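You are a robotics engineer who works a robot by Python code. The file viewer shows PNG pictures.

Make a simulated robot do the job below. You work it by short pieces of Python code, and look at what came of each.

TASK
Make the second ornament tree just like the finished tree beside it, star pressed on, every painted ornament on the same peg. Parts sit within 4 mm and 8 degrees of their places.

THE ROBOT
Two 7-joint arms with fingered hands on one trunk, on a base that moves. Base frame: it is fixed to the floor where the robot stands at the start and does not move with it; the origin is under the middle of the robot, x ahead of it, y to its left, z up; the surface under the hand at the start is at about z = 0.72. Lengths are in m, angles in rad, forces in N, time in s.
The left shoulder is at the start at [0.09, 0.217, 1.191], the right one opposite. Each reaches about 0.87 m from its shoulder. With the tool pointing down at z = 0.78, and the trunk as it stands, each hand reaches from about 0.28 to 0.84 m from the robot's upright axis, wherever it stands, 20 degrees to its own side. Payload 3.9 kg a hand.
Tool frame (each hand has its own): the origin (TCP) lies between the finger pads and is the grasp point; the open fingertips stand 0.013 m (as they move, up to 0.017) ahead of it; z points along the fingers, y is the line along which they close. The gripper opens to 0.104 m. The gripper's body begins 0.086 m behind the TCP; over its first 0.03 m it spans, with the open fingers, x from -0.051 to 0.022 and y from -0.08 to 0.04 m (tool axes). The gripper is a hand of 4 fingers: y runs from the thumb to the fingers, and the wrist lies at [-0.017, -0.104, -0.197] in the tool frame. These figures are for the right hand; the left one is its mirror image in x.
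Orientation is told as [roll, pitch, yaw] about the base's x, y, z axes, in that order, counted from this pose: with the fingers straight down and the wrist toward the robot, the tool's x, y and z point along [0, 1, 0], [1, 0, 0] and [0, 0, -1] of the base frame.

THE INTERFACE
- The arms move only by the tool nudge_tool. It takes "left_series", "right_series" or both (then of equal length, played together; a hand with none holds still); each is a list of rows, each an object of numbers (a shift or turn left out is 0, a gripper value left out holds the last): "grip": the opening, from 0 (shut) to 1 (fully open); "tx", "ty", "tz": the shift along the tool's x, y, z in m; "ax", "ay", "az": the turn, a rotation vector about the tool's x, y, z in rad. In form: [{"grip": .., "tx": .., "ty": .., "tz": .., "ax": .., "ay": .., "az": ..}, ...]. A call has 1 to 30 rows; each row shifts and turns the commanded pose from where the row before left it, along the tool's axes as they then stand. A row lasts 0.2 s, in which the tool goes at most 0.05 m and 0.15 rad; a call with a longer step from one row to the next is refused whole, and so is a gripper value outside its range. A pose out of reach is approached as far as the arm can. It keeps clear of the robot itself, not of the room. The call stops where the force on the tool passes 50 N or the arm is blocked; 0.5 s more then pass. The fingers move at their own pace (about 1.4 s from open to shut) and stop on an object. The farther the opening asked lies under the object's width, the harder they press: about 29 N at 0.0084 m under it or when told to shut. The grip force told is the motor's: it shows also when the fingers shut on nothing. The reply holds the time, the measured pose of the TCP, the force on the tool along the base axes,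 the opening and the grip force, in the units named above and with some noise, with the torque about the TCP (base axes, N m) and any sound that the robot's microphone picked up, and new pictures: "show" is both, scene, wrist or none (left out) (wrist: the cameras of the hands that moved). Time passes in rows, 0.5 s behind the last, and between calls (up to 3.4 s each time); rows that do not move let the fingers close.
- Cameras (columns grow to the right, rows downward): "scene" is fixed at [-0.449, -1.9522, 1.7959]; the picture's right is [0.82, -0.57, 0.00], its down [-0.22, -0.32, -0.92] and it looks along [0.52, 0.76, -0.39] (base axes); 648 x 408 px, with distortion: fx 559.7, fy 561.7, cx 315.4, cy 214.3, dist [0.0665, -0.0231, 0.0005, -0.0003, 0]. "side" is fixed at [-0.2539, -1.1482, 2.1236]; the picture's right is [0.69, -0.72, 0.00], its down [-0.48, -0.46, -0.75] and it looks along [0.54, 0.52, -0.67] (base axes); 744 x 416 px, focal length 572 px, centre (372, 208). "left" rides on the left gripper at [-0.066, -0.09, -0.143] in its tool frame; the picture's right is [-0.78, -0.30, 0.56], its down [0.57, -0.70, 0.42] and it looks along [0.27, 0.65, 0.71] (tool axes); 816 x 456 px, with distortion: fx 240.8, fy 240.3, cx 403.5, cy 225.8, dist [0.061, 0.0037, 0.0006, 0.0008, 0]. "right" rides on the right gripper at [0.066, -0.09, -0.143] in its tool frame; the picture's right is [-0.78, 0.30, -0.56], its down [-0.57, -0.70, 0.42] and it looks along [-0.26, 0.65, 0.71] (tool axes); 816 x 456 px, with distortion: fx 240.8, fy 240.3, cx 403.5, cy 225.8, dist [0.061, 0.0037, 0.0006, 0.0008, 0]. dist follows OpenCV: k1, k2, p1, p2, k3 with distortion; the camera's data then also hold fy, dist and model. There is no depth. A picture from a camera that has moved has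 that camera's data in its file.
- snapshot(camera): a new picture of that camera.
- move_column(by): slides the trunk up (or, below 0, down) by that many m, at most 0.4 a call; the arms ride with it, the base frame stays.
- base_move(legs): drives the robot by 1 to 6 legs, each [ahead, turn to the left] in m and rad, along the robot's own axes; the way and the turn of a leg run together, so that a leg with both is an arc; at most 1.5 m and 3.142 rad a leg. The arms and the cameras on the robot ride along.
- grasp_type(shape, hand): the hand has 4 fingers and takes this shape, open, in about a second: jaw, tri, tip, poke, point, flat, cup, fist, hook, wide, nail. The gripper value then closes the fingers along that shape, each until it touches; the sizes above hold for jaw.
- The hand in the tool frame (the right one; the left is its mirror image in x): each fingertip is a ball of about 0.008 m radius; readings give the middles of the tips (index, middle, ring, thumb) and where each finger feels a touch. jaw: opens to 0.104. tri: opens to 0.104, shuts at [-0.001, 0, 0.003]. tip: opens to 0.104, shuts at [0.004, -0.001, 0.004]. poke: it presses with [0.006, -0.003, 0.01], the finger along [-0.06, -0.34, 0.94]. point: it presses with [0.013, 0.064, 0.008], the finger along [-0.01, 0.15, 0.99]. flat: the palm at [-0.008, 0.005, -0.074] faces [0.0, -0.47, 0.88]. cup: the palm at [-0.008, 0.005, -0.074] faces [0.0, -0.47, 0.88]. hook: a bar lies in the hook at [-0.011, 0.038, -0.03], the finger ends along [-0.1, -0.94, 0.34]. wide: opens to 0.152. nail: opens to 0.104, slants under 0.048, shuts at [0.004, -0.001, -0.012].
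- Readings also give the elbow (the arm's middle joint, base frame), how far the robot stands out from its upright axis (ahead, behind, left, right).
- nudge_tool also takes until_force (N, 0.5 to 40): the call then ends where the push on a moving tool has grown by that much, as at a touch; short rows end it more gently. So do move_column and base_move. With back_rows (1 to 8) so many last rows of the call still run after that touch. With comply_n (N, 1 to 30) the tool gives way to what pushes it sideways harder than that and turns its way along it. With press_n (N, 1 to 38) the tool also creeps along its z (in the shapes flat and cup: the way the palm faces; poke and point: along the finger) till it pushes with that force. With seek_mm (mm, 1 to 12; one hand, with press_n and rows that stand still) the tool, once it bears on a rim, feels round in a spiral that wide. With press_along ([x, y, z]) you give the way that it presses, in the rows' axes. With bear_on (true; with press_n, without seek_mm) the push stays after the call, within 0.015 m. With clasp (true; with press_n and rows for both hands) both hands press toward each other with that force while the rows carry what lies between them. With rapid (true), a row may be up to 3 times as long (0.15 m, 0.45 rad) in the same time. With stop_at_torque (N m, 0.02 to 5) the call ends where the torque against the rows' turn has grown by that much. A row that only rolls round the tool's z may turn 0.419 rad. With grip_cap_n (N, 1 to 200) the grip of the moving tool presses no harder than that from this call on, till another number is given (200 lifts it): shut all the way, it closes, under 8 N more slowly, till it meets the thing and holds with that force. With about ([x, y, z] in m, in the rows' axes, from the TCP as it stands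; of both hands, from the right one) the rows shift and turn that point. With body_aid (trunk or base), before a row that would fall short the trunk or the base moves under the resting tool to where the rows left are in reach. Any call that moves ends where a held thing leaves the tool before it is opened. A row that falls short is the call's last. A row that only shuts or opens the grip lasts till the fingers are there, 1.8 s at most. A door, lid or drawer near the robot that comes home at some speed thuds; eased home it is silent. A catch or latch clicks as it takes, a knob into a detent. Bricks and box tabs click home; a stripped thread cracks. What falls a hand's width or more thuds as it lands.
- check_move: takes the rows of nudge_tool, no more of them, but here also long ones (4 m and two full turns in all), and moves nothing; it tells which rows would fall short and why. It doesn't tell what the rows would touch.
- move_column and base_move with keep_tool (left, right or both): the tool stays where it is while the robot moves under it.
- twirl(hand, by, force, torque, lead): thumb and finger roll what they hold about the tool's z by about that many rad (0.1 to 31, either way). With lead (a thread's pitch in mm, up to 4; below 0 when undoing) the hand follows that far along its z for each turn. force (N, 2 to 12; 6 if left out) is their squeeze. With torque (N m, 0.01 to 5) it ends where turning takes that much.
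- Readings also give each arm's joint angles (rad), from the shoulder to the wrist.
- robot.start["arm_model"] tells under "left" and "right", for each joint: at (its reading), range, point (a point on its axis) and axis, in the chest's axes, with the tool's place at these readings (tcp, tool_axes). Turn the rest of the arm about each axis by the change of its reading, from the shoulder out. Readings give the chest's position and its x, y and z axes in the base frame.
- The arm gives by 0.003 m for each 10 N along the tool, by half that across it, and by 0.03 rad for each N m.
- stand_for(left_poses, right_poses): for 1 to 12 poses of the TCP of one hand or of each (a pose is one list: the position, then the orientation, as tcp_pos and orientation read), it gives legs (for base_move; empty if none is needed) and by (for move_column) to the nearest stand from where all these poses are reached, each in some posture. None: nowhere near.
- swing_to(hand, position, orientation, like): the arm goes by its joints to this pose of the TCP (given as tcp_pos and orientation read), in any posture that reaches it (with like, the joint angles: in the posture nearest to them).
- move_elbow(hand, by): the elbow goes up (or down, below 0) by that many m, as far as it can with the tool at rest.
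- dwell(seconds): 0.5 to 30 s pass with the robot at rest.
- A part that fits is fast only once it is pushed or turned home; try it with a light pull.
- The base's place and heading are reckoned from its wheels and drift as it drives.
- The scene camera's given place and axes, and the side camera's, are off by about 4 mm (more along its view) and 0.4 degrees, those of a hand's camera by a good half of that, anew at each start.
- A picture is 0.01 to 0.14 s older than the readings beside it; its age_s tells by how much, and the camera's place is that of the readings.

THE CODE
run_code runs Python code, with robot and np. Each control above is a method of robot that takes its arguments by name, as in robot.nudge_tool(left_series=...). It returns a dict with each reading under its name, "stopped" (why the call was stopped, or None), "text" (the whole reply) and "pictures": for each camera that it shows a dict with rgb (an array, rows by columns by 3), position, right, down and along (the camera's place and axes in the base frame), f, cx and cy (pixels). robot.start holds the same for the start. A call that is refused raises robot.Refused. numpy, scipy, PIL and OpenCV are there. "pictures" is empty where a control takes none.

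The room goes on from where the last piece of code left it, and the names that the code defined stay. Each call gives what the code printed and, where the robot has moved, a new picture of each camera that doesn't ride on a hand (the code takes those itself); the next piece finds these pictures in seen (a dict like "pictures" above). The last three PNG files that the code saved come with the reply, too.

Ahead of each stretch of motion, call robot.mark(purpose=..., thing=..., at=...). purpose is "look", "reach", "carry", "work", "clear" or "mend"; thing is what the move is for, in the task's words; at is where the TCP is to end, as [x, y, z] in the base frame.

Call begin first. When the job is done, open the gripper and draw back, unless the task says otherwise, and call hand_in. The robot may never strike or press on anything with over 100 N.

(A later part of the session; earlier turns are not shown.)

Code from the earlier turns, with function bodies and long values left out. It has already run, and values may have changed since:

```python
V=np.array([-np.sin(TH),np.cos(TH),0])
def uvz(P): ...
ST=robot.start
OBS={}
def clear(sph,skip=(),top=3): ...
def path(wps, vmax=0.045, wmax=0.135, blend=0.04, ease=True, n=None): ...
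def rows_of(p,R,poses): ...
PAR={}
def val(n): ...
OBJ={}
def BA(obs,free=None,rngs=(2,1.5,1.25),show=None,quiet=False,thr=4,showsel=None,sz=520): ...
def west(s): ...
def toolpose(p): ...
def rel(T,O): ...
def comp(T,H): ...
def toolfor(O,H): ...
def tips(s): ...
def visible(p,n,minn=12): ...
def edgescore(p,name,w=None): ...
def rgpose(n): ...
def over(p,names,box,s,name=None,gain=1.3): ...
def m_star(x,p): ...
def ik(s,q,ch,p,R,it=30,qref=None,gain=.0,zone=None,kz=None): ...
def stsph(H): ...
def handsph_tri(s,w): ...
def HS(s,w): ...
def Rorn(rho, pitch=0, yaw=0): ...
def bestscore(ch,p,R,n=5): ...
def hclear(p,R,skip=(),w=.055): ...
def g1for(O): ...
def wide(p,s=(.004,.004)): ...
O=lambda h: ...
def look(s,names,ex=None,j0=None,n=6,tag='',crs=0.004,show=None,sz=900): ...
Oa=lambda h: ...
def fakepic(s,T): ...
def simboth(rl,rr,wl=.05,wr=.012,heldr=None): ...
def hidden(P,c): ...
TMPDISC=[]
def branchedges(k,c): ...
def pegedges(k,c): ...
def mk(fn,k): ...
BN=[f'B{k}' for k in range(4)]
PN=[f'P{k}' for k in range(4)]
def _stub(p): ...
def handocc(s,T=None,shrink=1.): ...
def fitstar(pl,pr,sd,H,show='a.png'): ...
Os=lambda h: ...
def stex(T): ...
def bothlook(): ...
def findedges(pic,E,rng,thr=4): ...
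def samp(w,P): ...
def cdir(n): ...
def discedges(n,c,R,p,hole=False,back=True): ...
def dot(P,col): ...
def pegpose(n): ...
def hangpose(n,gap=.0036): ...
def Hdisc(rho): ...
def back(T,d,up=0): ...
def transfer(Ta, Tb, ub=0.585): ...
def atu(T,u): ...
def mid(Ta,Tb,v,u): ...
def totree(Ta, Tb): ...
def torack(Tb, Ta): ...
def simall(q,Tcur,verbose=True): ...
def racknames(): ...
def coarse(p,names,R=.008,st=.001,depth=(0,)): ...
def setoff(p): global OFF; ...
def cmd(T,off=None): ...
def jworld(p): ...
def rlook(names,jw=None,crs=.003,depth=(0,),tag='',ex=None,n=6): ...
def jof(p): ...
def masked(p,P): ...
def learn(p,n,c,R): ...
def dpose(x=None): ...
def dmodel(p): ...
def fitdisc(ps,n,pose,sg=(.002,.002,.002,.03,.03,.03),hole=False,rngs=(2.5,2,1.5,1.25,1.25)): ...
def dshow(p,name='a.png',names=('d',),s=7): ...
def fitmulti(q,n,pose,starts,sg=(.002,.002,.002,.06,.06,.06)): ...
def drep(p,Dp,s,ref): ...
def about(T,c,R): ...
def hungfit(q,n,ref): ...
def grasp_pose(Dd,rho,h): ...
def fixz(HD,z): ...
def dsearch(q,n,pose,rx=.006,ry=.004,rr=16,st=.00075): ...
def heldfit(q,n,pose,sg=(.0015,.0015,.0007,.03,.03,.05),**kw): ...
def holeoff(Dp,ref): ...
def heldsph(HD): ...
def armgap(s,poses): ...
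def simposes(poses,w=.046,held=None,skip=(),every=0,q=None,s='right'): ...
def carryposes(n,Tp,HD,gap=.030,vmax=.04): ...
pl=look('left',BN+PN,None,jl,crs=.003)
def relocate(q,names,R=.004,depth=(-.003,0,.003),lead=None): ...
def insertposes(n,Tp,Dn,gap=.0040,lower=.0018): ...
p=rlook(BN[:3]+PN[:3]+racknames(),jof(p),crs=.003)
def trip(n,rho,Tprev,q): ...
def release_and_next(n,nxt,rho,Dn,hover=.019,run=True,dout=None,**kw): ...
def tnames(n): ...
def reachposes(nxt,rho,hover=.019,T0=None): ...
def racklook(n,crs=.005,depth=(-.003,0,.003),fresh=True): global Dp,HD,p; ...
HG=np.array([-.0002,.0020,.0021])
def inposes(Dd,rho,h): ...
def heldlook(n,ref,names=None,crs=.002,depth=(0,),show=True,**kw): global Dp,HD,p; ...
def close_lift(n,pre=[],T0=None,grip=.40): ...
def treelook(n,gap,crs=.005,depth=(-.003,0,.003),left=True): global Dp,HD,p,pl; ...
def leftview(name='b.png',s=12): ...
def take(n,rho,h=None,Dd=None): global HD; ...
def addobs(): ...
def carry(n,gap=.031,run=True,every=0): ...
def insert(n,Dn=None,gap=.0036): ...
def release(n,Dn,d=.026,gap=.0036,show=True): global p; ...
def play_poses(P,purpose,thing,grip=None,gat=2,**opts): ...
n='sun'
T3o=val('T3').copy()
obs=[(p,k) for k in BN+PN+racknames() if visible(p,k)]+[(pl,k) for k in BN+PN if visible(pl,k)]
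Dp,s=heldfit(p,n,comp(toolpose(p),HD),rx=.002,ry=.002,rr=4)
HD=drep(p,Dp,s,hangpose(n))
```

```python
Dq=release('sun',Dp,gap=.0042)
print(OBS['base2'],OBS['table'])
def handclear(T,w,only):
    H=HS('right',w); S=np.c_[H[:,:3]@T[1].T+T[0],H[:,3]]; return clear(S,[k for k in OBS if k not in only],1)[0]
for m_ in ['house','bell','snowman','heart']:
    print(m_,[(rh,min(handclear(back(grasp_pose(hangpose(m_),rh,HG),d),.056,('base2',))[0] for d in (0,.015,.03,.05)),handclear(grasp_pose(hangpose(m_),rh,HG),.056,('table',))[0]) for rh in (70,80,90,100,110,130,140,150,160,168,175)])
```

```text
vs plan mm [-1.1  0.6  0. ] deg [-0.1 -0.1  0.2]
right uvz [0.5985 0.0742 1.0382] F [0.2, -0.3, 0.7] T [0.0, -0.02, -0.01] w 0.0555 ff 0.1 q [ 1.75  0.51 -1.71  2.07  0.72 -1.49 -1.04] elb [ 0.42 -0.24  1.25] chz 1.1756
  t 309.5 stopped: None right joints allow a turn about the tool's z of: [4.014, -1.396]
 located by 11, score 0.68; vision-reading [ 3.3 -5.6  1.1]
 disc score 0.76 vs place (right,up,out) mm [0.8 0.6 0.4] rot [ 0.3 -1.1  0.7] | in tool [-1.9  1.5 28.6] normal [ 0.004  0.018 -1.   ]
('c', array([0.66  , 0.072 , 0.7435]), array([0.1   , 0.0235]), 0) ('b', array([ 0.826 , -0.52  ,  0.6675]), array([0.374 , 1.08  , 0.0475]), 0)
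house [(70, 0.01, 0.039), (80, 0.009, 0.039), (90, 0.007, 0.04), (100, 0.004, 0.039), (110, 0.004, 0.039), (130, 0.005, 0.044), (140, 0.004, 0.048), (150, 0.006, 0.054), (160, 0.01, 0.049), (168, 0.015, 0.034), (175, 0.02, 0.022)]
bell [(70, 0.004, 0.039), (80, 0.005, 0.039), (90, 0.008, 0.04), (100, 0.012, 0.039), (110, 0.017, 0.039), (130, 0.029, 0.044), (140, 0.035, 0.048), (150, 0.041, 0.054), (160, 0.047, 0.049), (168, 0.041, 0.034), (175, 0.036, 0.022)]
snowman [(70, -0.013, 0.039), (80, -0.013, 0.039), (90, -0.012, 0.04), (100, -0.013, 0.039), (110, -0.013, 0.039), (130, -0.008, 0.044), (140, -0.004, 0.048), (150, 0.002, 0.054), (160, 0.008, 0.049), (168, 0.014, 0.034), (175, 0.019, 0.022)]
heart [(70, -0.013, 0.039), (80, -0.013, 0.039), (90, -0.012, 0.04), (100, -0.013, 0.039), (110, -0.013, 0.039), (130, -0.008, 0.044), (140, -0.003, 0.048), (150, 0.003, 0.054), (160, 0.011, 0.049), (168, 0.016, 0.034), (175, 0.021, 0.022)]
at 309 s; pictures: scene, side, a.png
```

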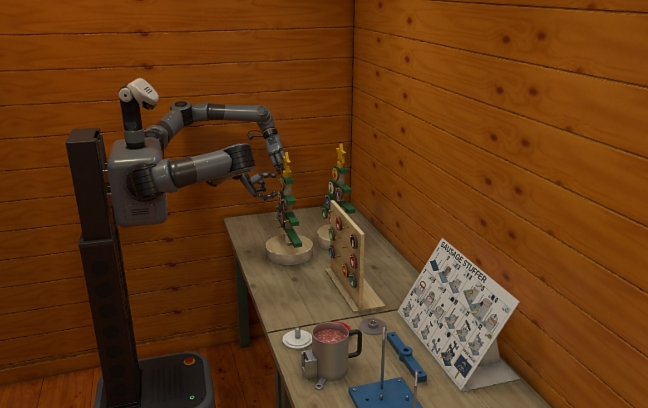

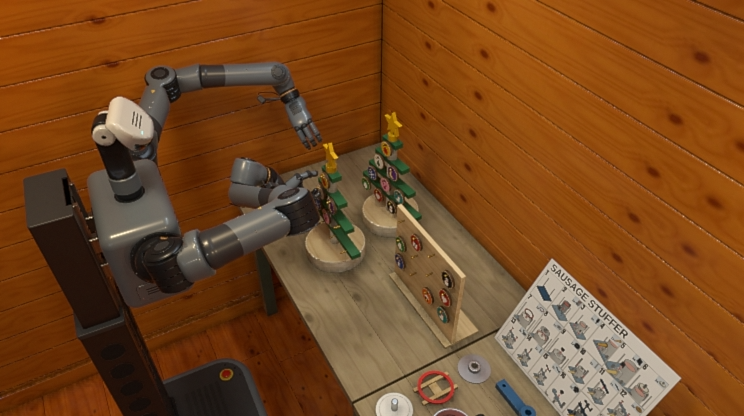

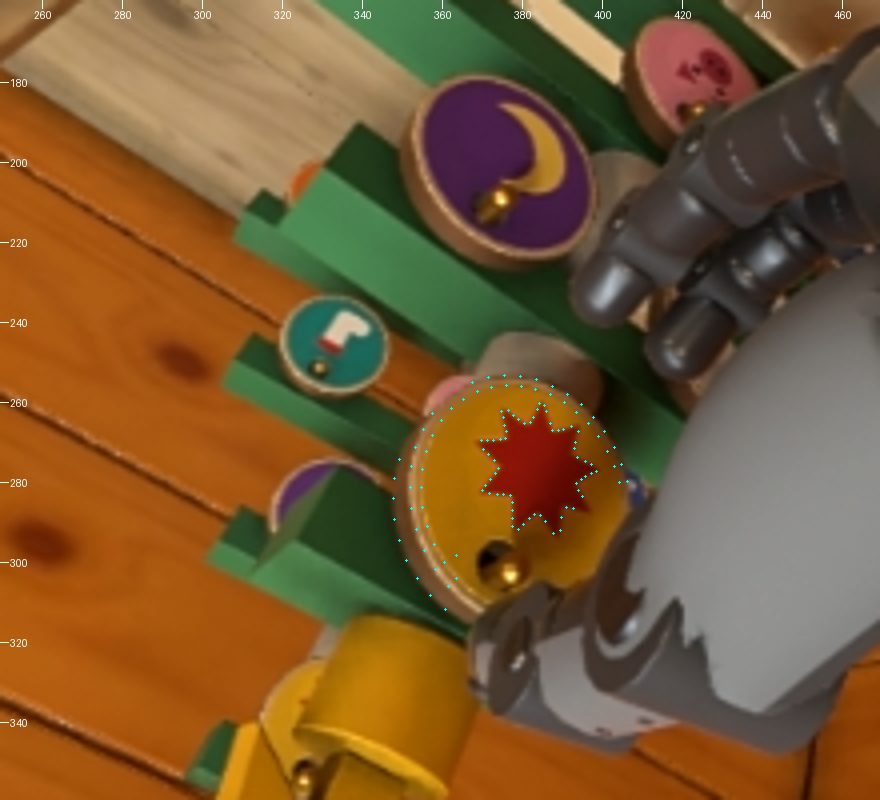

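```python
SK=('rackorn','rack','t1','t2','t3','t4','stack')
def trip(n,rho,Tprev,q,every=0):
    Tg=grasp_pose(rgpose(n),rho,HG); Ta=back(Tg,.018); HDn=rel(Tg,rgpose(n))
    P=path([Tprev]+torack(Tprev,Ta),vmax=.045,blend=.03)+[Tg]
    print(n,rho); q=simposes(P,w=.058,skip=SK,q=q,every=every)
    Th=toolfor(hangpose(n),HDn); P=carryposes(n,Tg,HDn)+[Th,back(Th,.026)]
    q=simposes(P,skip=SK,q=q,every=every); return back(Th,.026),q
q=np.array(ST['right_joint angles']); Tq=toolpose(p)
for m_,rh in [('sock',90),('house',90),('bell',90)]: Tq,q=trip(m_,rh,Tq,q)
q3,T3_=q.copy(),Tq
for m_,rh in [('heart',165),('snowman',165)]: Tq,q=trip(m_,rh,Tq,q,every=2)
```

```text
sock 90
 n 16 arm (0.109, 'lowstuff', 11, 14) hand (0.028, 'h_sun', 44, 0) held (9,) table 0.048 jm (0.16, 4, 4) err 0.0 dq 0.17 q [ 1.13  1.14 -1.91  1.26 -0.58 -0.24 -0.59] elb [ 0.32 -0.45  1.15]
 n 20 arm (0.111, 'lowstuff', 11, 0) hand (0.013, 'h_moon', 44, 18) held (9,) table 0.051 jm (0.34, 4, 13) err 0.0 dq 0.15 q [ 1.41  0.59 -1.94  2.01  0.25 -1.39 -0.96] elb [ 0.41 -0.3   1.15]
house 90
 n 12 arm (0.141, 'table', 11, 9) hand (0.039, 'h_moon', 44, 0) held (9,) table 0.048 jm (0.37, 4, 2) err 0.0 dq 0.13 q [ 1.27  1.04 -2.08  1.41 -0.27 -0.44 -0.75] elb [ 0.35 -0.42  1.16]
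 n 18 arm (0.132, 'table', 11, 16) hand (0.007, 'base2', 18, 16) held (9,) table 0.039 jm (0.4, 3, 8) err 0.0 dq 0.12 q [ 1.26  0.61 -2.04  1.88  0.05 -1.29 -0.9 ] elb [ 0.4  -0.32  1.11]
bell 90
 n 9 arm (0.103, 'h_moon', 12, 8) hand (0.031, 'base2', 19, 0) held (9,) table 0.047 jm (0.34, 4, 2) err 0.0 dq 0.14 q [ 1.46  0.87 -2.01  1.68  0.22 -0.78 -1.09] elb [ 0.39 -0.37  1.19]
 n 21 arm (0.103, 'h_moon', 12, 0) hand (0.009, 'base2', 6, 19) held (9,) table 0.039 jm (0.24, 2, 19) err 0.0 dq 0.17 q [ 1.29 -0.15 -1.91  1.18  0.4  -1.31 -1.03] elb [ 0.38 -0.11  1.07]
heart 165
    0 [0.591 0.175 0.817] [ 1.29 -0.07 -1.9   1.31  0.35 -1.34 -0.98] [ 0.39 -0.13  1.07] (0.146, 'table') (0.01, 'base2', 7) (9,)
    2 [0.585 0.094 0.828] [ 1.27  0.27 -1.92  1.7   0.14 -1.32 -0.77] [ 0.41 -0.22  1.09] (0.157, 'table') (0.005, 'base2', 5) (9,)
    4 [0.588 0.011 0.84 ] [ 1.24  0.62 -1.96  1.93 -0.11 -1.17 -0.59] [ 0.4  -0.32  1.11] (0.16, 'table') (0.019, 'base2', 5) (9,)
    6 [ 0.591 -0.073  0.852] [ 1.17  0.96 -1.98  2.04 -0.42 -0.93 -0.36] [ 0.35 -0.41  1.13] (0.16, 'table') (0.058, 'base2', 7) (9,)
    8 [ 0.604 -0.155  0.864] [ 1.06  1.26 -1.88  2.   -0.83 -0.62  0.03] [ 0.29 -0.47  1.16] (0.159, 'table') (0.116, 'base2', 18) (9,)
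    10 [ 0.641 -0.231  0.875] [ 0.96  1.4  -1.63  1.8  -1.53 -0.36  0.87] [ 0.25 -0.49  1.17] (0.17, 'lowstuff') (0.151, 'lowstuff', 48) (9,)
    12 [ 0.678 -0.306  0.886] [ 1.13  1.42 -1.76  1.58 -2.08 -0.51  1.67] [ 0.26 -0.48  1.19] (0.151, 'lowstuff') (0.101, 'lowstuff', 48) (9,)
    14 [ 0.716 -0.38   0.896] [ 1.17  1.35 -1.83  1.26 -2.25 -0.77  2.09] [ 0.28 -0.47  1.19] (0.123, 'lowstuff') (0.083, 'lowstuff', 48) (9,)
    16 [ 0.75  -0.393  0.898] [ 1.18  1.24 -1.83  1.06 -2.29 -0.83  2.22] [ 0.3  -0.46  1.17] (0.111, 'pot') (0.082, 'lowstuff', 48) (9,)
 n 18 arm (0.108, 'pot', 12, 17) hand (0.004, 'base2', 6, 1) held (9,) table 0.04 jm (0.33, 2, 0) err 0.0 dq 0.51 q [ 1.19  1.18 -1.83  0.97 -2.31 -0.84  2.27] elb [ 0.32 -0.45  1.17]
    0 [ 0.768 -0.393  0.9  ] [ 1.19  1.18 -1.83  0.97 -2.31 -0.84  2.27] [ 0.32 -0.45  1.17] (0.109, 'pot') (0.075, 'card', 44) (9,)
    2 [ 0.764 -0.393  0.901] [ 1.19  1.2  -1.83  1.   -2.3  -0.83  2.26] [ 0.31 -0.45  1.17] (0.11, 'pot') (0.079, 'card', 44) (9,)
    4 [ 0.745 -0.393  0.901] [ 1.19  1.26 -1.83  1.09 -2.28 -0.82  2.21] [ 0.3  -0.46  1.18] (0.114, 'pot') (0.084, 'lowstuff', 48) (9,)
    6 [ 0.705 -0.361  0.895] [ 1.15  1.37 -1.81  1.33 -2.2  -0.76  2.04] [ 0.27 -0.48  1.19] (0.121, 'lowstuff') (0.079, 'lowstuff', 48) (9,)
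    8 [ 0.672 -0.291  0.883] [ 1.07  1.39 -1.74  1.55 -2.02 -0.65  1.75] [ 0.26 -0.48  1.18] (0.137, 'lowstuff') (0.092, 'lowstuff', 48) (9,)
    10 [ 0.639 -0.221  0.872] [ 0.95  1.34 -1.66  1.71 -1.79 -0.6   1.4 ] [ 0.26 -0.48  1.16] (0.146, 'lowstuff') (0.14, 'lowstuff', 48) (9,)
    12 [ 0.606 -0.151  0.86 ] [ 0.82  1.24 -1.6   1.81 -1.55 -0.61  1.02] [ 0.27 -0.47  1.12] (0.127, 'table') (0.113, 'base2', 4) (9,)
    14 [ 0.591 -0.076  0.847] [ 0.76  1.04 -1.58  1.81 -1.32 -0.66  0.69] [ 0.28 -0.44  1.07] (0.102, 'table') (0.063, 'base2', 6) (9,)
    16 [0.587 0.001 0.834] [ 0.74  0.8  -1.58  1.73 -1.16 -0.72  0.46] [ 0.31 -0.39  1.02] (0.084, 'table') (0.036, 'base2', 4) (9,)
    18 [0.587 0.077 0.821] [ 0.74  0.55 -1.59  1.57 -1.07 -0.77  0.34] [ 0.32 -0.33  0.99] (0.07, 'table') (0.024, 'base2', 5) (9,)
    20 [0.604 0.109 0.816] [ 0.77  0.43 -1.58  1.44 -1.04 -0.74  0.34] [ 0.33 -0.3   0.98] (0.059, 'table') (0.02, 'base2', 5) (9,)
    22 [0.604 0.109 0.813] [ 0.77  0.42 -1.58  1.43 -1.05 -0.74  0.35] [ 0.33 -0.3   0.98] (0.056, 'table') (0.017, 'base2', 5) (9,)
 n 23 arm (0.053, 'table', 11, 21) hand (0.012, 'pole', 44, 21) held (9,) table 0.04 jm (0.56, 5, 0) err 0.0 dq 0.19 q [ 0.77  0.42 -1.58  1.43 -1.05 -0.74  0.35] elb [ 0.33 -0.3   0.98]
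snowman 165
    0 [0.591 0.095 0.818] [ 0.75  0.48 -1.59  1.51 -1.05 -0.76  0.33] [ 0.32 -0.31  0.99] (0.066, 'table') (0.022, 'base2', 5) (9,)
    2 [0.586 0.014 0.844] [ 0.74  0.77 -1.57  1.75 -1.11 -0.73  0.39] [ 0.31 -0.39  1.02] (0.092, 'table') (0.037, 'h_pig', 19) (9,)
    4 [ 0.59 -0.07  0.87] [ 0.75  1.06 -1.54  1.89 -1.25 -0.64  0.6 ] [ 0.28 -0.45  1.07] (0.122, 'table') (0.074, 'h_moon', 19) (9,)
    6 [ 0.603 -0.152  0.897] [ 0.79  1.32 -1.5   1.92 -1.5  -0.54  0.97] [ 0.25 -0.48  1.13] (0.162, 'table') (0.119, 'h_moon', 18) (9,)
    8 [ 0.64  -0.228  0.921] [ 0.92  1.47 -1.52  1.82 -1.85 -0.49  1.48] [ 0.24 -0.49  1.18] (0.191, 'lowstuff') (0.162, 'lowstuff', 48) (9,)
    10 [ 0.677 -0.305  0.945] [ 1.09  1.54 -1.61  1.67 -2.18 -0.54  1.94] [ 0.23 -0.49  1.21] (0.184, 'lowstuff') (0.139, 'lowstuff', 48) (9,)
    12 [ 0.716 -0.379  0.969] [ 1.21  1.52 -1.68  1.43 -2.42 -0.65  2.28] [ 0.25 -0.49  1.22] (0.172, 'pot') (0.127, 'card', 44) (9,)
    14 [ 0.75  -0.393  0.973] [ 1.25  1.42 -1.69  1.27 -2.49 -0.69  2.39] [ 0.27 -0.48  1.21] (0.157, 'pot') (0.09, 'card', 44) (9,)
 n 16 arm (0.066, 'table', 11, 0) hand (0.022, 'base2', 5, 0) held (9,) table 0.045 jm (0.36, 5, 15) err 0.0 dq 0.26 q [ 1.26  1.36 -1.69  1.18 -2.51 -0.7   2.42] elb [ 0.29 -0.47  1.21]
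    0 [ 0.768 -0.393  0.975] [ 1.26  1.36 -1.7   1.19 -2.51 -0.7   2.43] [ 0.29 -0.47  1.21] (0.155, 'pot') (0.075, 'card', 44) (9,)
    2 [ 0.764 -0.393  0.976] [ 1.26  1.38 -1.7   1.21 -2.5  -0.7   2.42] [ 0.28 -0.47  1.21] (0.157, 'pot') (0.079, 'card', 44) (9,)
    4 [ 0.745 -0.393  0.976] [ 1.25  1.44 -1.7   1.29 -2.48 -0.69  2.38] [ 0.27 -0.48  1.22] (0.16, 'pot') (0.097, 'card', 44) (9,)
    6 [ 0.706 -0.364  0.965] [ 1.19  1.54 -1.67  1.5  -2.38 -0.62  2.22] [ 0.24 -0.49  1.22] (0.183, 'pot') (0.144, 'card', 44) (9,)
    8 [ 0.674 -0.3    0.941] [ 1.07  1.53 -1.59  1.68 -2.16 -0.53  1.91] [ 0.23 -0.49  1.21] (0.182, 'lowstuff') (0.137, 'lowstuff', 48) (9,)
    10 [ 0.642 -0.236  0.916] [ 0.91  1.47 -1.5   1.8  -1.89 -0.5   1.52] [ 0.24 -0.49  1.18] (0.186, 'lowstuff') (0.154, 'lowstuff', 48) (9,)
    12 [ 0.61  -0.171  0.892] [ 0.75  1.34 -1.44  1.88 -1.62 -0.51  1.1 ] [ 0.24 -0.49  1.13] (0.163, 'table') (0.139, 'h_moon', 17) (9,)
    14 [ 0.591 -0.104  0.866] [ 0.66  1.14 -1.44  1.88 -1.4  -0.56  0.73] [ 0.26 -0.46  1.08] (0.123, 'table') (0.092, 'base2', 5) (9,)
    16 [ 0.585 -0.033  0.84 ] [ 0.63  0.9  -1.46  1.78 -1.26 -0.63  0.49] [ 0.28 -0.42  1.03] (0.091, 'table') (0.045, 'base2', 5) (9,)
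    18 [0.597 0.022 0.819] [ 0.65  0.69 -1.48  1.62 -1.21 -0.65  0.42] [ 0.29 -0.37  0.99] (0.065, 'table') (0.018, 'base2', 2) (9,)
    20 [0.63  0.031 0.813] [ 0.7   0.63 -1.46  1.49 -1.24 -0.6   0.5 ] [ 0.31 -0.35  0.99] (0.056, 'table') (0.01, 'pole', 19) (9,)
 n 22 arm (0.056, 'table', 11, 20) hand (0.01, 'pole', 19, 20) held (9,) table 0.04 jm (0.35, 5, 0) err 0.0 dq 0.21 q [ 0.66  0.65 -1.48  1.57 -1.22 -0.64  0.44] elb [ 0.3  -0.36  0.99]
at 309 s; pictures: none, as the robot has not moved
```

```python
n='sock'; P=reachposes(n,90,hover=.020); simposes(P,w=.058)
r=play_poses(P,'reach','sock ornament'); tips('right'); racklook(n)
```

```text
n 15 arm (0.109, 'lowstuff', 11, 14) hand (-0.001, 'rackorn', 7, 14) held (9,) table 0.046 jm (0.16, 4, 4) err 0.0 dq 0.17 q [ 1.15  1.19 -1.97  1.36 -0.56 -0.31 -0.59] elb [ 0.31 -0.45  1.16]
  vs plan mm [-0.8 -1.1 -0.2] deg [ 0.3  0.2 -0.1]
right uvz [ 0.747  -0.388   0.8233] F [-0.2, -0.3, -0.1] T [0.0, 0.01, 0.01] w 0.0555 ff 0.1 q [ 1.12  1.19 -1.94  1.36 -0.56 -0.3  -0.61] elb [ 0.31 -0.45  1.16] chz 1.1805
  t 312.8 stopped: None right joints allow a turn about the tool's z of: [0.0, -2.618]
  tips [[0.0103, 0.0347, 0.0044], [-0.0111, 0.035, 0.0044], [-0.0296, -0.0066, -0.0539], [-0.0006, -0.0371, 0.0029]] []
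 located by 5, score 0.58; vision-reading [ 3.3 -6.3 -0.6]
 motif edges 49
 disc score 0.83 vs place (right,up,out) mm [-0.  0.  0.] rot [0.  0.  0.3] | in tool [-3.4 -0.1 20.1] normal [ 0.008  0.005 -1.   ]
at 313 s; pictures: scene, side, a.png
```

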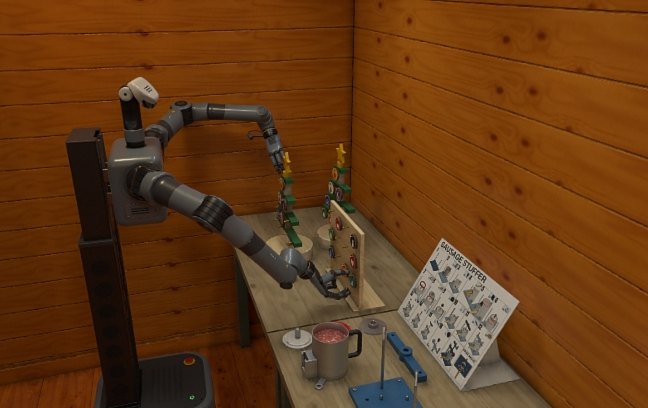

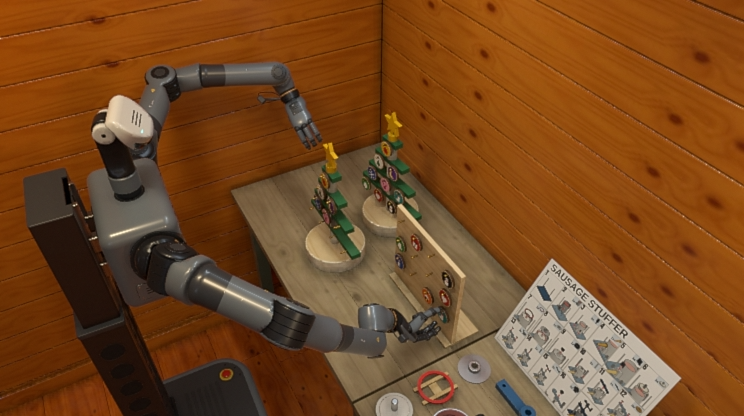

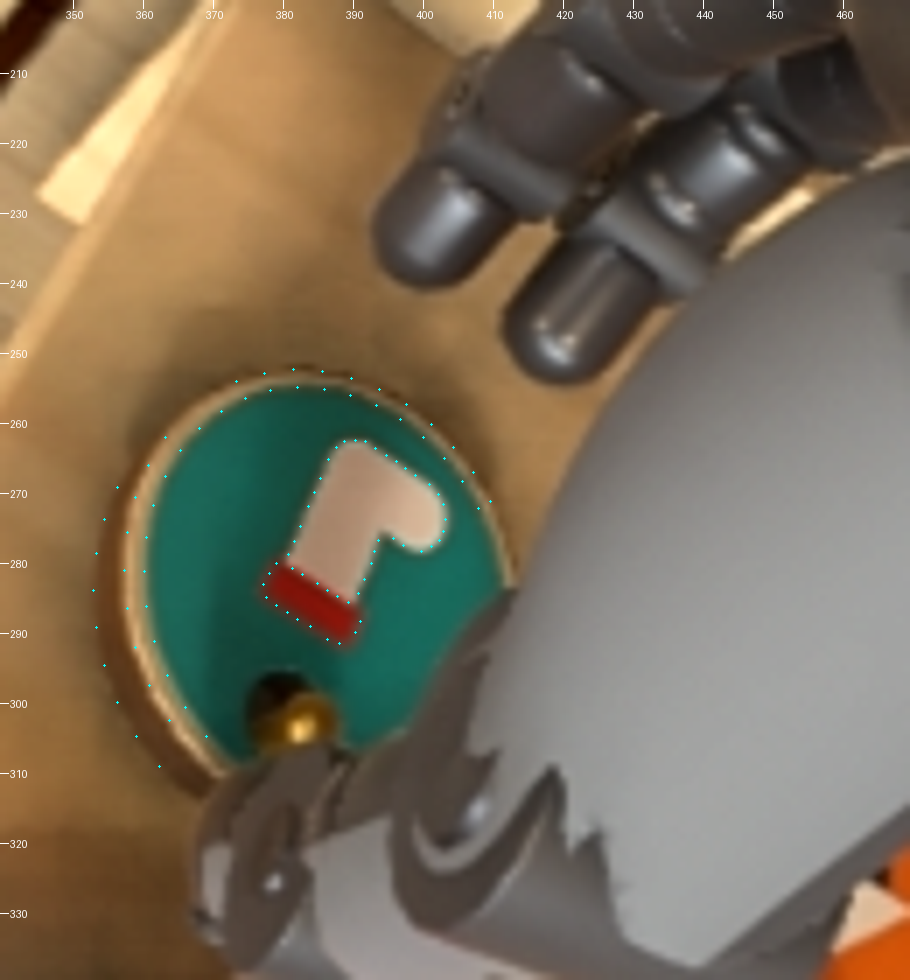

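```python
P=inposes(rgpose(n),90,np.array([-.0005,.002,.0021])); print(robot.check_move(right_series=rows_of(*west('right'),P))['text'].split('\n')[0]); simposes(P,w=.056,skip=('rackorn','rack'))
take('sock',90,(-.0005,.0020,.0021))
```

```text
every row is in reach
 n 5 arm (0.11, 'lowstuff', 11, 0) hand (0.045, 'rackfoot', 5, 3) held (9,) table 0.048 jm (0.65, 3, 0) err 0.0 dq 0.03 q [ 1.11  1.14 -1.9   1.27 -0.57 -0.26 -0.6 ] elb [ 0.32 -0.44  1.15]
  vs plan mm [-2.1 -0.   0.9] deg [-0.5 -0.1 -0.1]
right uvz [ 0.7633 -0.3844  0.8287] F [-0.5, 0.8, -0.4] T [0.02, -0.03, 0.01] w 0.0459 ff 4.7 q [ 1.15  1.16 -1.94  1.31 -0.52 -0.28 -0.63] elb [ 0.32 -0.44  1.15] chz 1.1748
  t 315.4 stopped: None right_touch: [[0.0091, 0.0249, 0.0037], [-0.0069, 0.0237, 0.0041], -, [0.0002, -0.026, 0.0027]] right joints allow a turn about the tool's z of: [0.0, -2.443]
  tips [[0.0108, 0.0309, 0.0035], [-0.012, 0.0289, 0.004], [-0.029, -0.0077, -0.0606], [-0.0004, -0.0334, 0.0029]] ['right_touch: [[0.0091, 0.0249, 0.0037], [-0.0069, 0.0237, 0.0041], None, [0.0002, -0.026, 0.0027]]']
 located by 5, score 0.45; vision-reading [ 2.9 -6.9 -1.9]
 disc score 0.82 vs place (right,up,out) mm [1.1 1.8 1.9] rot [-0.8 -1.8  1.8] | in tool [0.7 2.3 2.2] normal [-0.024 -0.002 -1.   ]
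 hole vs peg [ 0.6 -0.7  1.7]
at 315 s; pictures: scene, side, a.png
```

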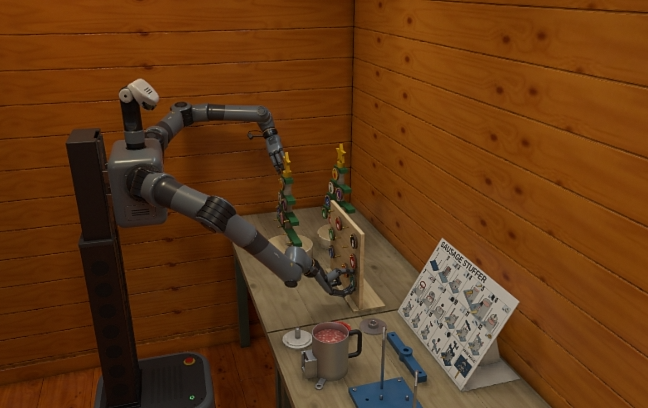

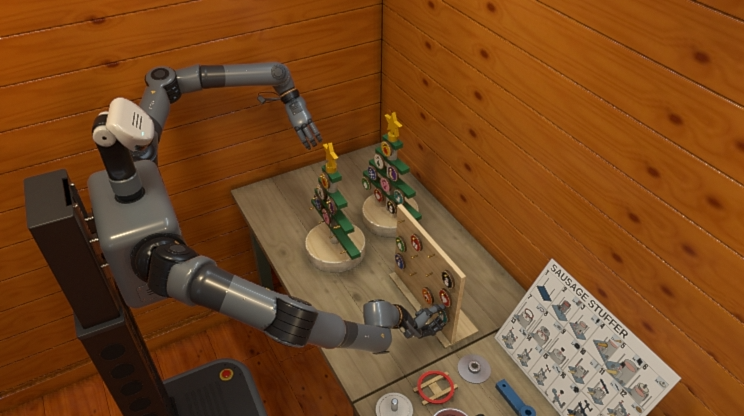

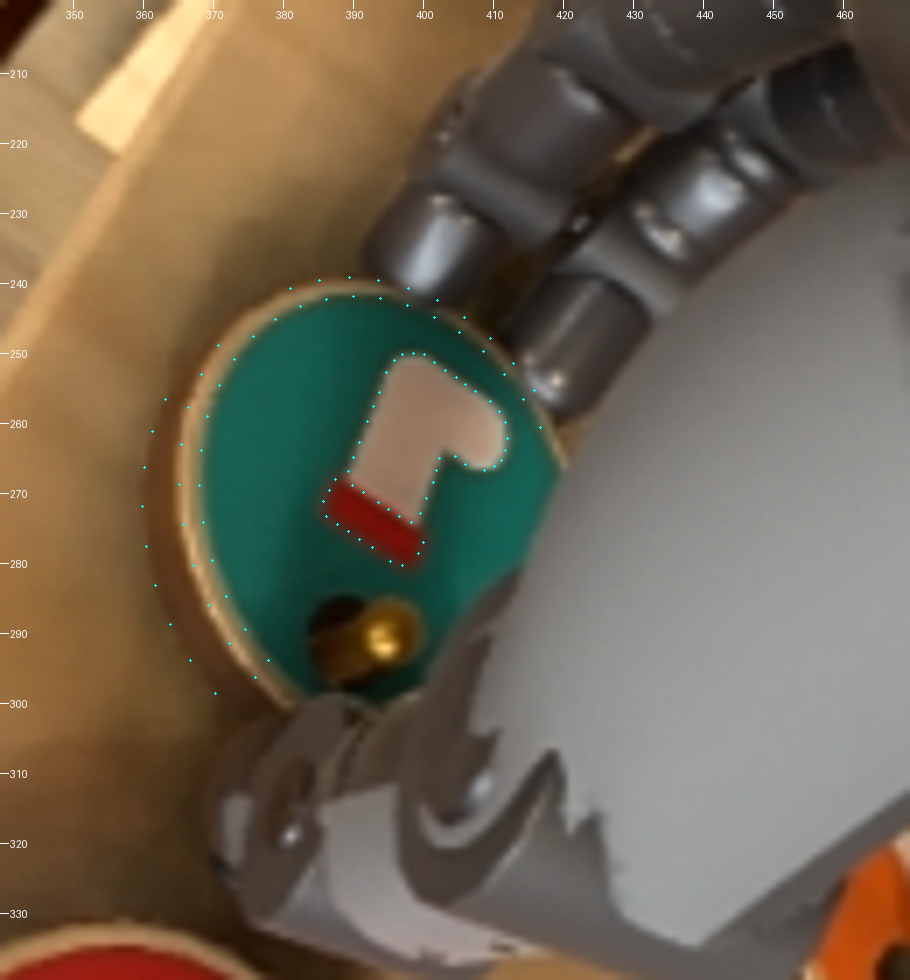

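```python
carry('sock',gap=.031)
```

```text
n 12 arm (0.129, 'lowstuff', 11, 0) hand (0.01, 't3', 44, 11) held (0.008, 't3', 1, 11) table 0.058 jm (0.34, 4, 6) err 0.0 dq 0.33 q [ 1.4   0.59 -1.94  2.02  0.19 -1.37 -0.95] elb [ 0.41 -0.3   1.15]
 other arm 0.269
  vs plan mm [ 0.4 -0.5  0.8] deg [ 0.2 -0.1 -0.2]
right uvz [0.6009 0.0014 0.8942] F [0.8, 0.3, -0.4] T [0.01, 0.0, 0.01] w 0.0455 ff 5.0 q [ 1.38  0.61 -1.92  2.03  0.18 -1.38 -0.98] elb [ 0.41 -0.3   1.14] chz 1.1729
  t 319.4 stopped: None right_touch: [[0.0086, 0.025, 0.0036], [-0.0089, 0.0237, 0.0043], -, [0.0003, -0.0257, 0.0028]] right joints allow a turn about the tool's z of: [4.014, -1.745]
  tips [[0.0108, 0.0309, 0.0035], [-0.012, 0.0289, 0.004], [-0.0298, -0.0049, -0.0618], [0.0008, -0.0319, 0.0032]] ['right_touch: [[0.0086, 0.025, 0.0036], [-0.0089, 0.0237, 0.0043], None, [0.0003, -0.0257, 0.0028]]']
 located by 8, score 0.67; vision-reading [ 2.4 -5.1 -1.1]
 disc score 0.8 vs place (right,up,out) mm [-1.2  3.6 26. ] rot [ 1.4  1.4 -0.2] | in tool [0.8 2.2 2.3] normal [-0.009  0.004 -1.   ]
 hole vs peg [-1.1  1.1 26.4]
  {'B0': 0.62, 'B1': 0.68, 'B2': 0.48, 'P0': 0.5}
 located by ['B0', 'B1', 'B2', 'B3', 'P0', 'P1', 'P2'] j [ 1.2  1.  -4.6 -0.5  2.9  2.6] score 0.49
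 with left camera: hole vs peg [-1.2  0.9 26.1] score 0.98
at 319 s; pictures: scene, side, a.png
```

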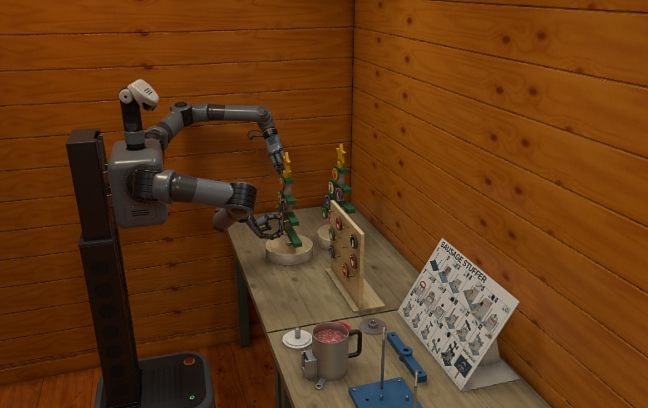

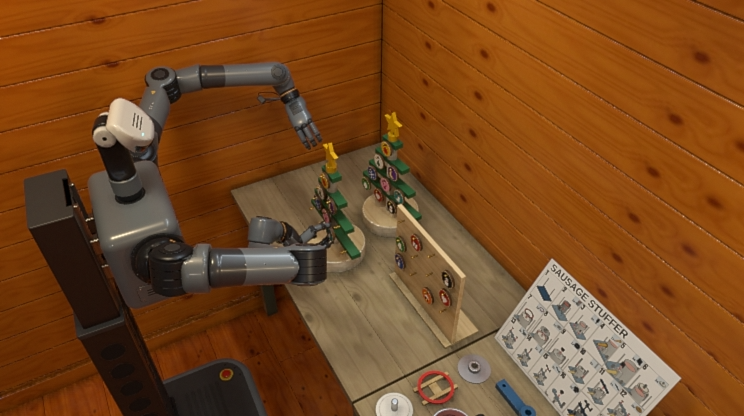

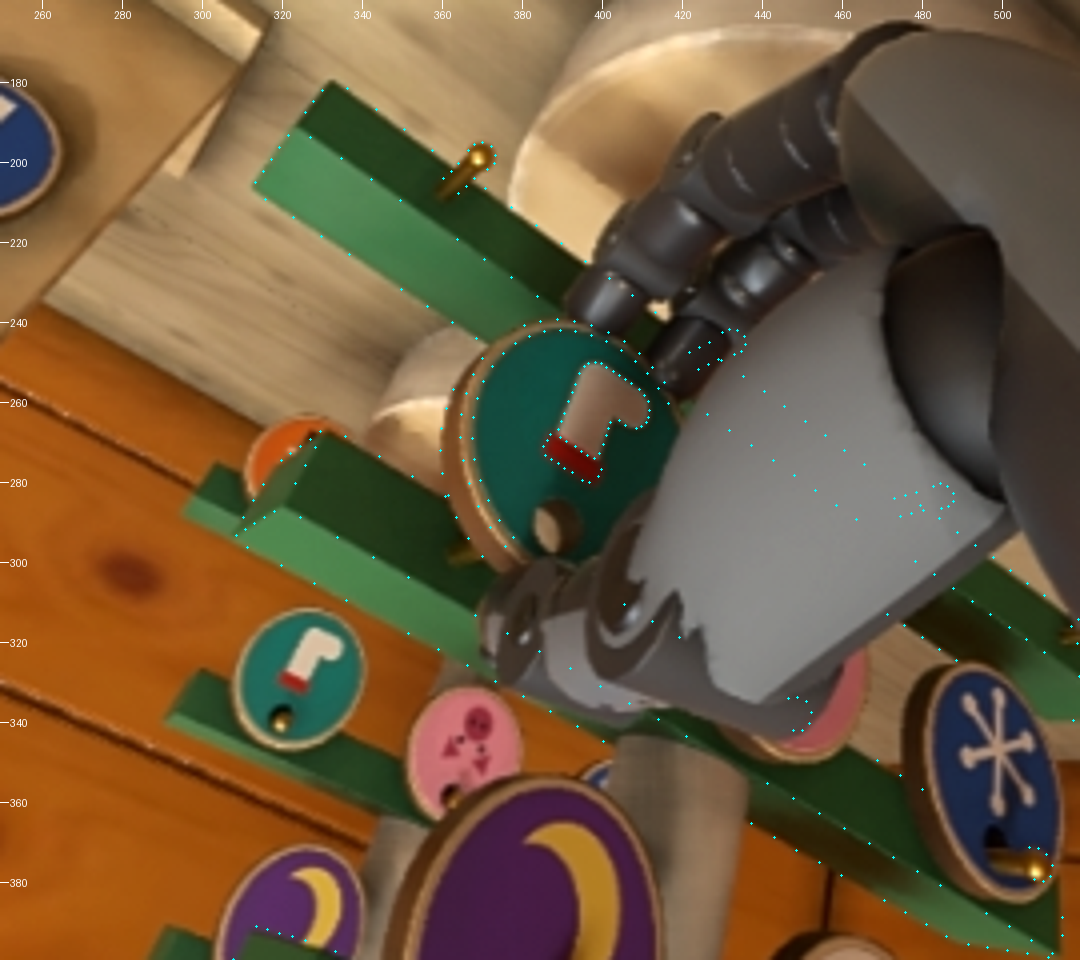

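```python
r=insert(n,(Dp[0]-V*.0005,Dp[1]),gap=.0036)
```

```text
vs plan mm [-0.3 -0.5 -0.3] deg [ 0.1 -0.1  0.1]
right uvz [0.6268 0.0006 0.8903] F [0.1, -0.2, 0.1] T [0.0, 0.0, 0.02] w 0.0451 ff 4.8 q [ 1.38  0.6  -1.91  1.95  0.2  -1.31 -1.  ] elb [ 0.41 -0.3   1.14] chz 1.1729
  t 321.3 stopped: None right_touch: [[0.0088, 0.0249, 0.0043], [-0.0083, 0.0232, 0.0042], -, [-0.0001, -0.026, 0.0026]] right joints allow a turn about the tool's z of: [4.014, -1.92]
  tips [[0.0108, 0.0309, 0.0035], [-0.012, 0.0289, 0.004], [-0.0298, -0.0049, -0.0618], [0.0, -0.0334, 0.0029]] ['right_touch: [[0.0088, 0.0249, 0.0043], [-0.0083, 0.0232, 0.0042], None, [-0.0001, -0.026, 0.0026]]']
 located by 9, score 0.67; vision-reading [ 3.6 -5.  -0.4]
 disc score 0.82 vs place (right,up,out) mm [-0.7  0.5 -1. ] rot [1.6 1.5 0.1] | in tool [0.8 2.1 2.3] normal [-0.007  0.006 -1.   ]
 hole vs peg [-0.7 -2.  -0.6]
at 321 s; pictures: scene, side, a.png
```

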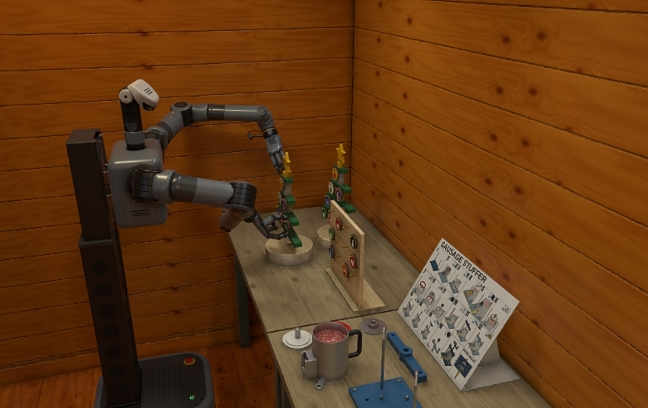

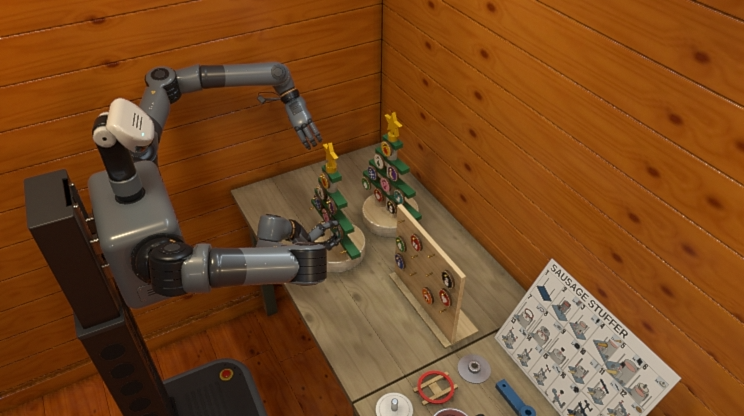

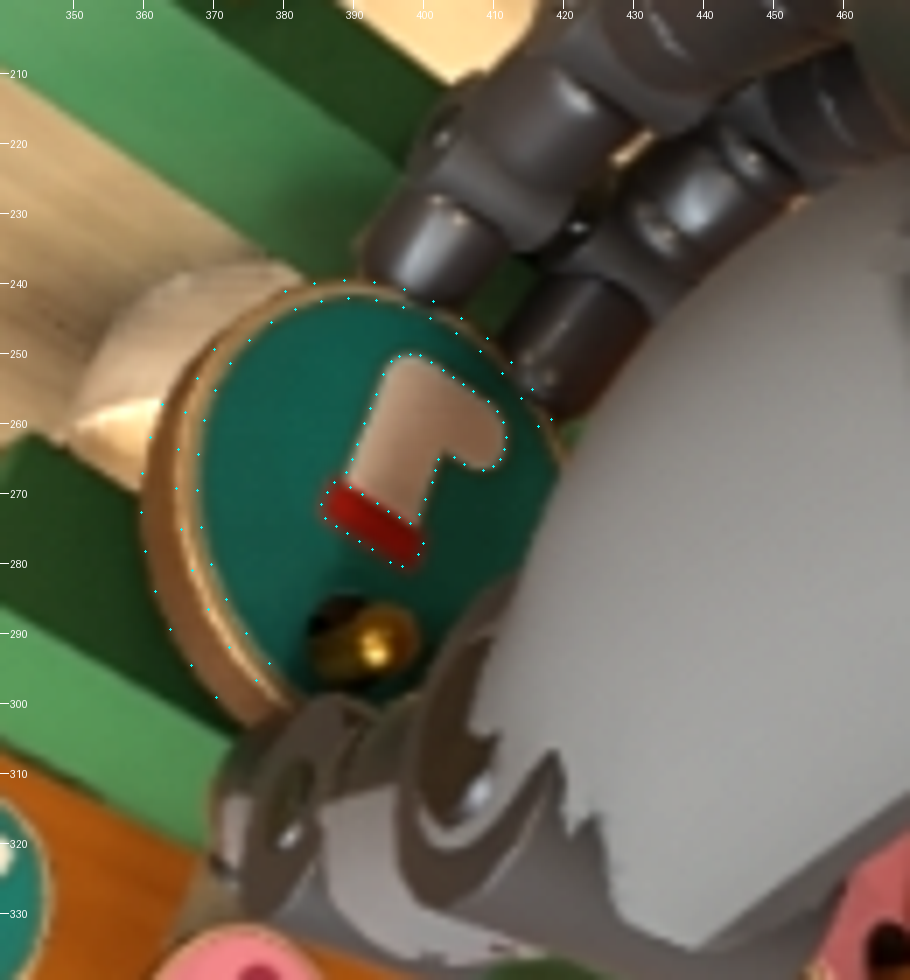

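```python
Dq=release('sock',Dp)
n='house'; P=reachposes(n,90,hover=.020); simposes(P,w=.058)
```

```text
vs plan mm [0.3 0.3 0.7] deg [-0.   0.1 -0. ]
right uvz [0.6013 0.0008 0.8912] F [-0.5, 0.0, -0.4] T [-0.02, -0.02, 0.0] w 0.0571 ff 0.0 q [ 1.36  0.61 -1.92  2.02  0.17 -1.38 -0.98] elb [ 0.41 -0.3   1.14] chz 1.1729
  t 323.4 stopped: None right joints allow a turn about the tool's z of: [4.014, -1.745]
 located by 9, score 0.66; vision-reading [ 1.6 -5.3 -1.5]
 disc score 0.85 vs place (right,up,out) mm [1.6 0.6 0.1] rot [1.  1.2 6.4] | in tool [ 3.7  2.3 28.6] normal [-0.012 -0.004 -1.   ]
 n 11 arm (0.14, 'table', 11, 9) hand (-0.002, 'rackorn', 7, 10) held (9,) table 0.049 jm (0.36, 4, 2) err 0.0 dq 0.13 q [ 1.26  1.1  -2.06  1.52 -0.26 -0.5  -0.81] elb [ 0.34 -0.43  1.16]
at 323 s; pictures: scene, side, a.png
```

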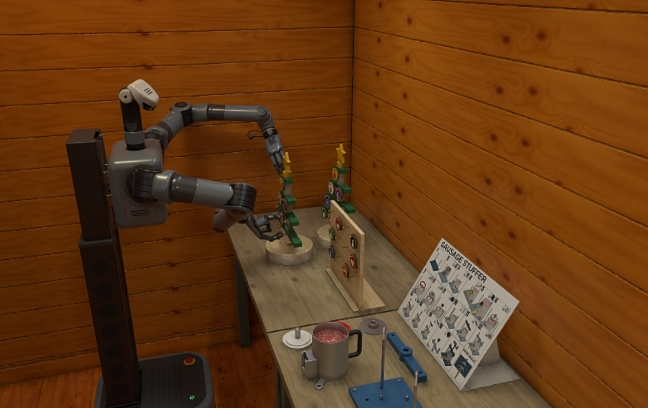

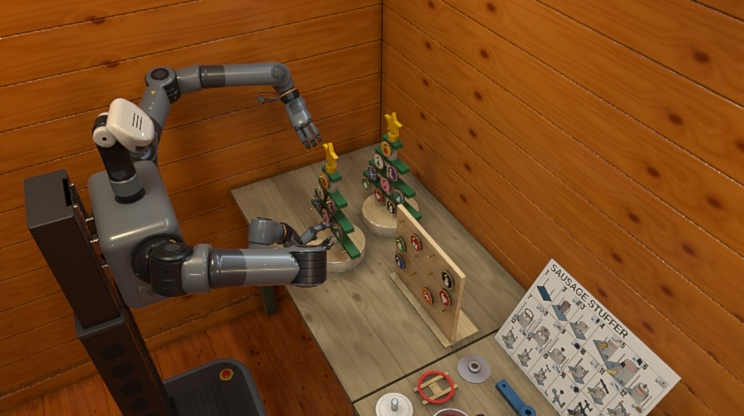

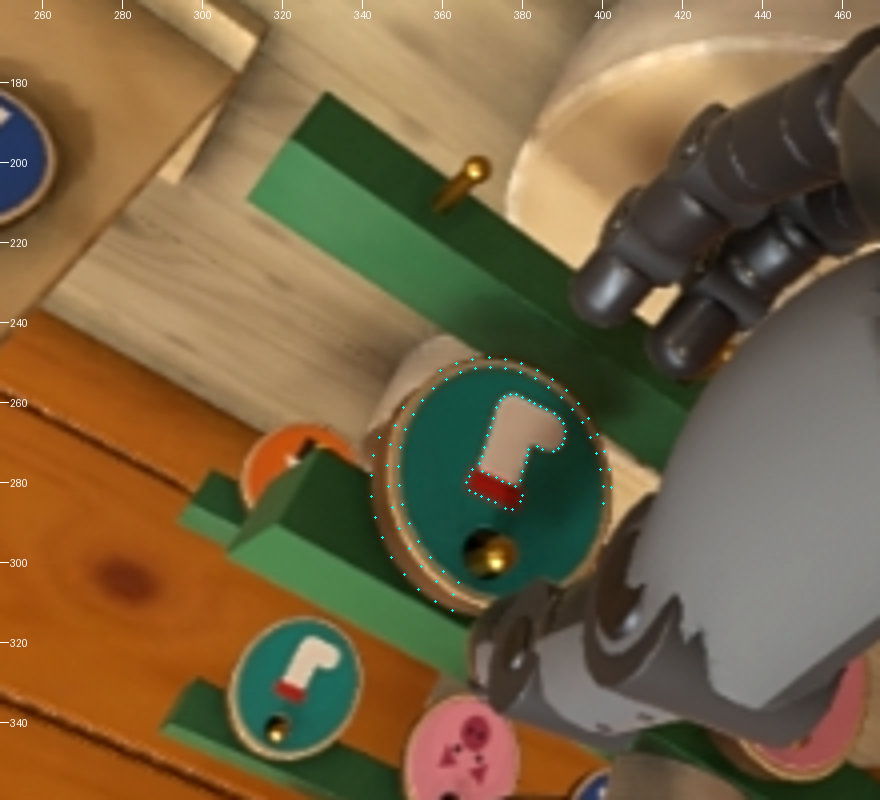

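```python
r=play_poses(P,'reach','house ornament'); tips('right'); racklook(n)
```

```text
vs plan mm [-1.3  0.3 -1.5] deg [-0. -0.  0.]
right uvz [ 0.7469 -0.3084  0.8242] F [0.3, 0.0, -0.2] T [-0.02, 0.02, -0.01] w 0.0572 ff 0.1 q [ 1.26  1.1  -2.06  1.53 -0.26 -0.5  -0.81] elb [ 0.34 -0.43  1.16] chz 1.1699
  t 326.0 stopped: None right joints allow a turn about the tool's z of: [0.349, -3.142]
  tips [[0.01, 0.0372, 0.0042], [-0.0113, 0.0361, 0.0042], [-0.0297, -0.0068, -0.0536], [-0.0002, -0.037, 0.0037]] []
 located by 5, score 0.63; vision-reading [ 3.8 -6.2 -0.6]
 motif edges 62
 disc score 0.85 vs place (right,up,out) mm [-0.  0.  0.] rot [-0.   0.4  0.2] | in tool [-1.7  0.9 19.3] normal [ 0.005  0.003 -1.   ]
at 326 s; pictures: scene, side, a.png
```

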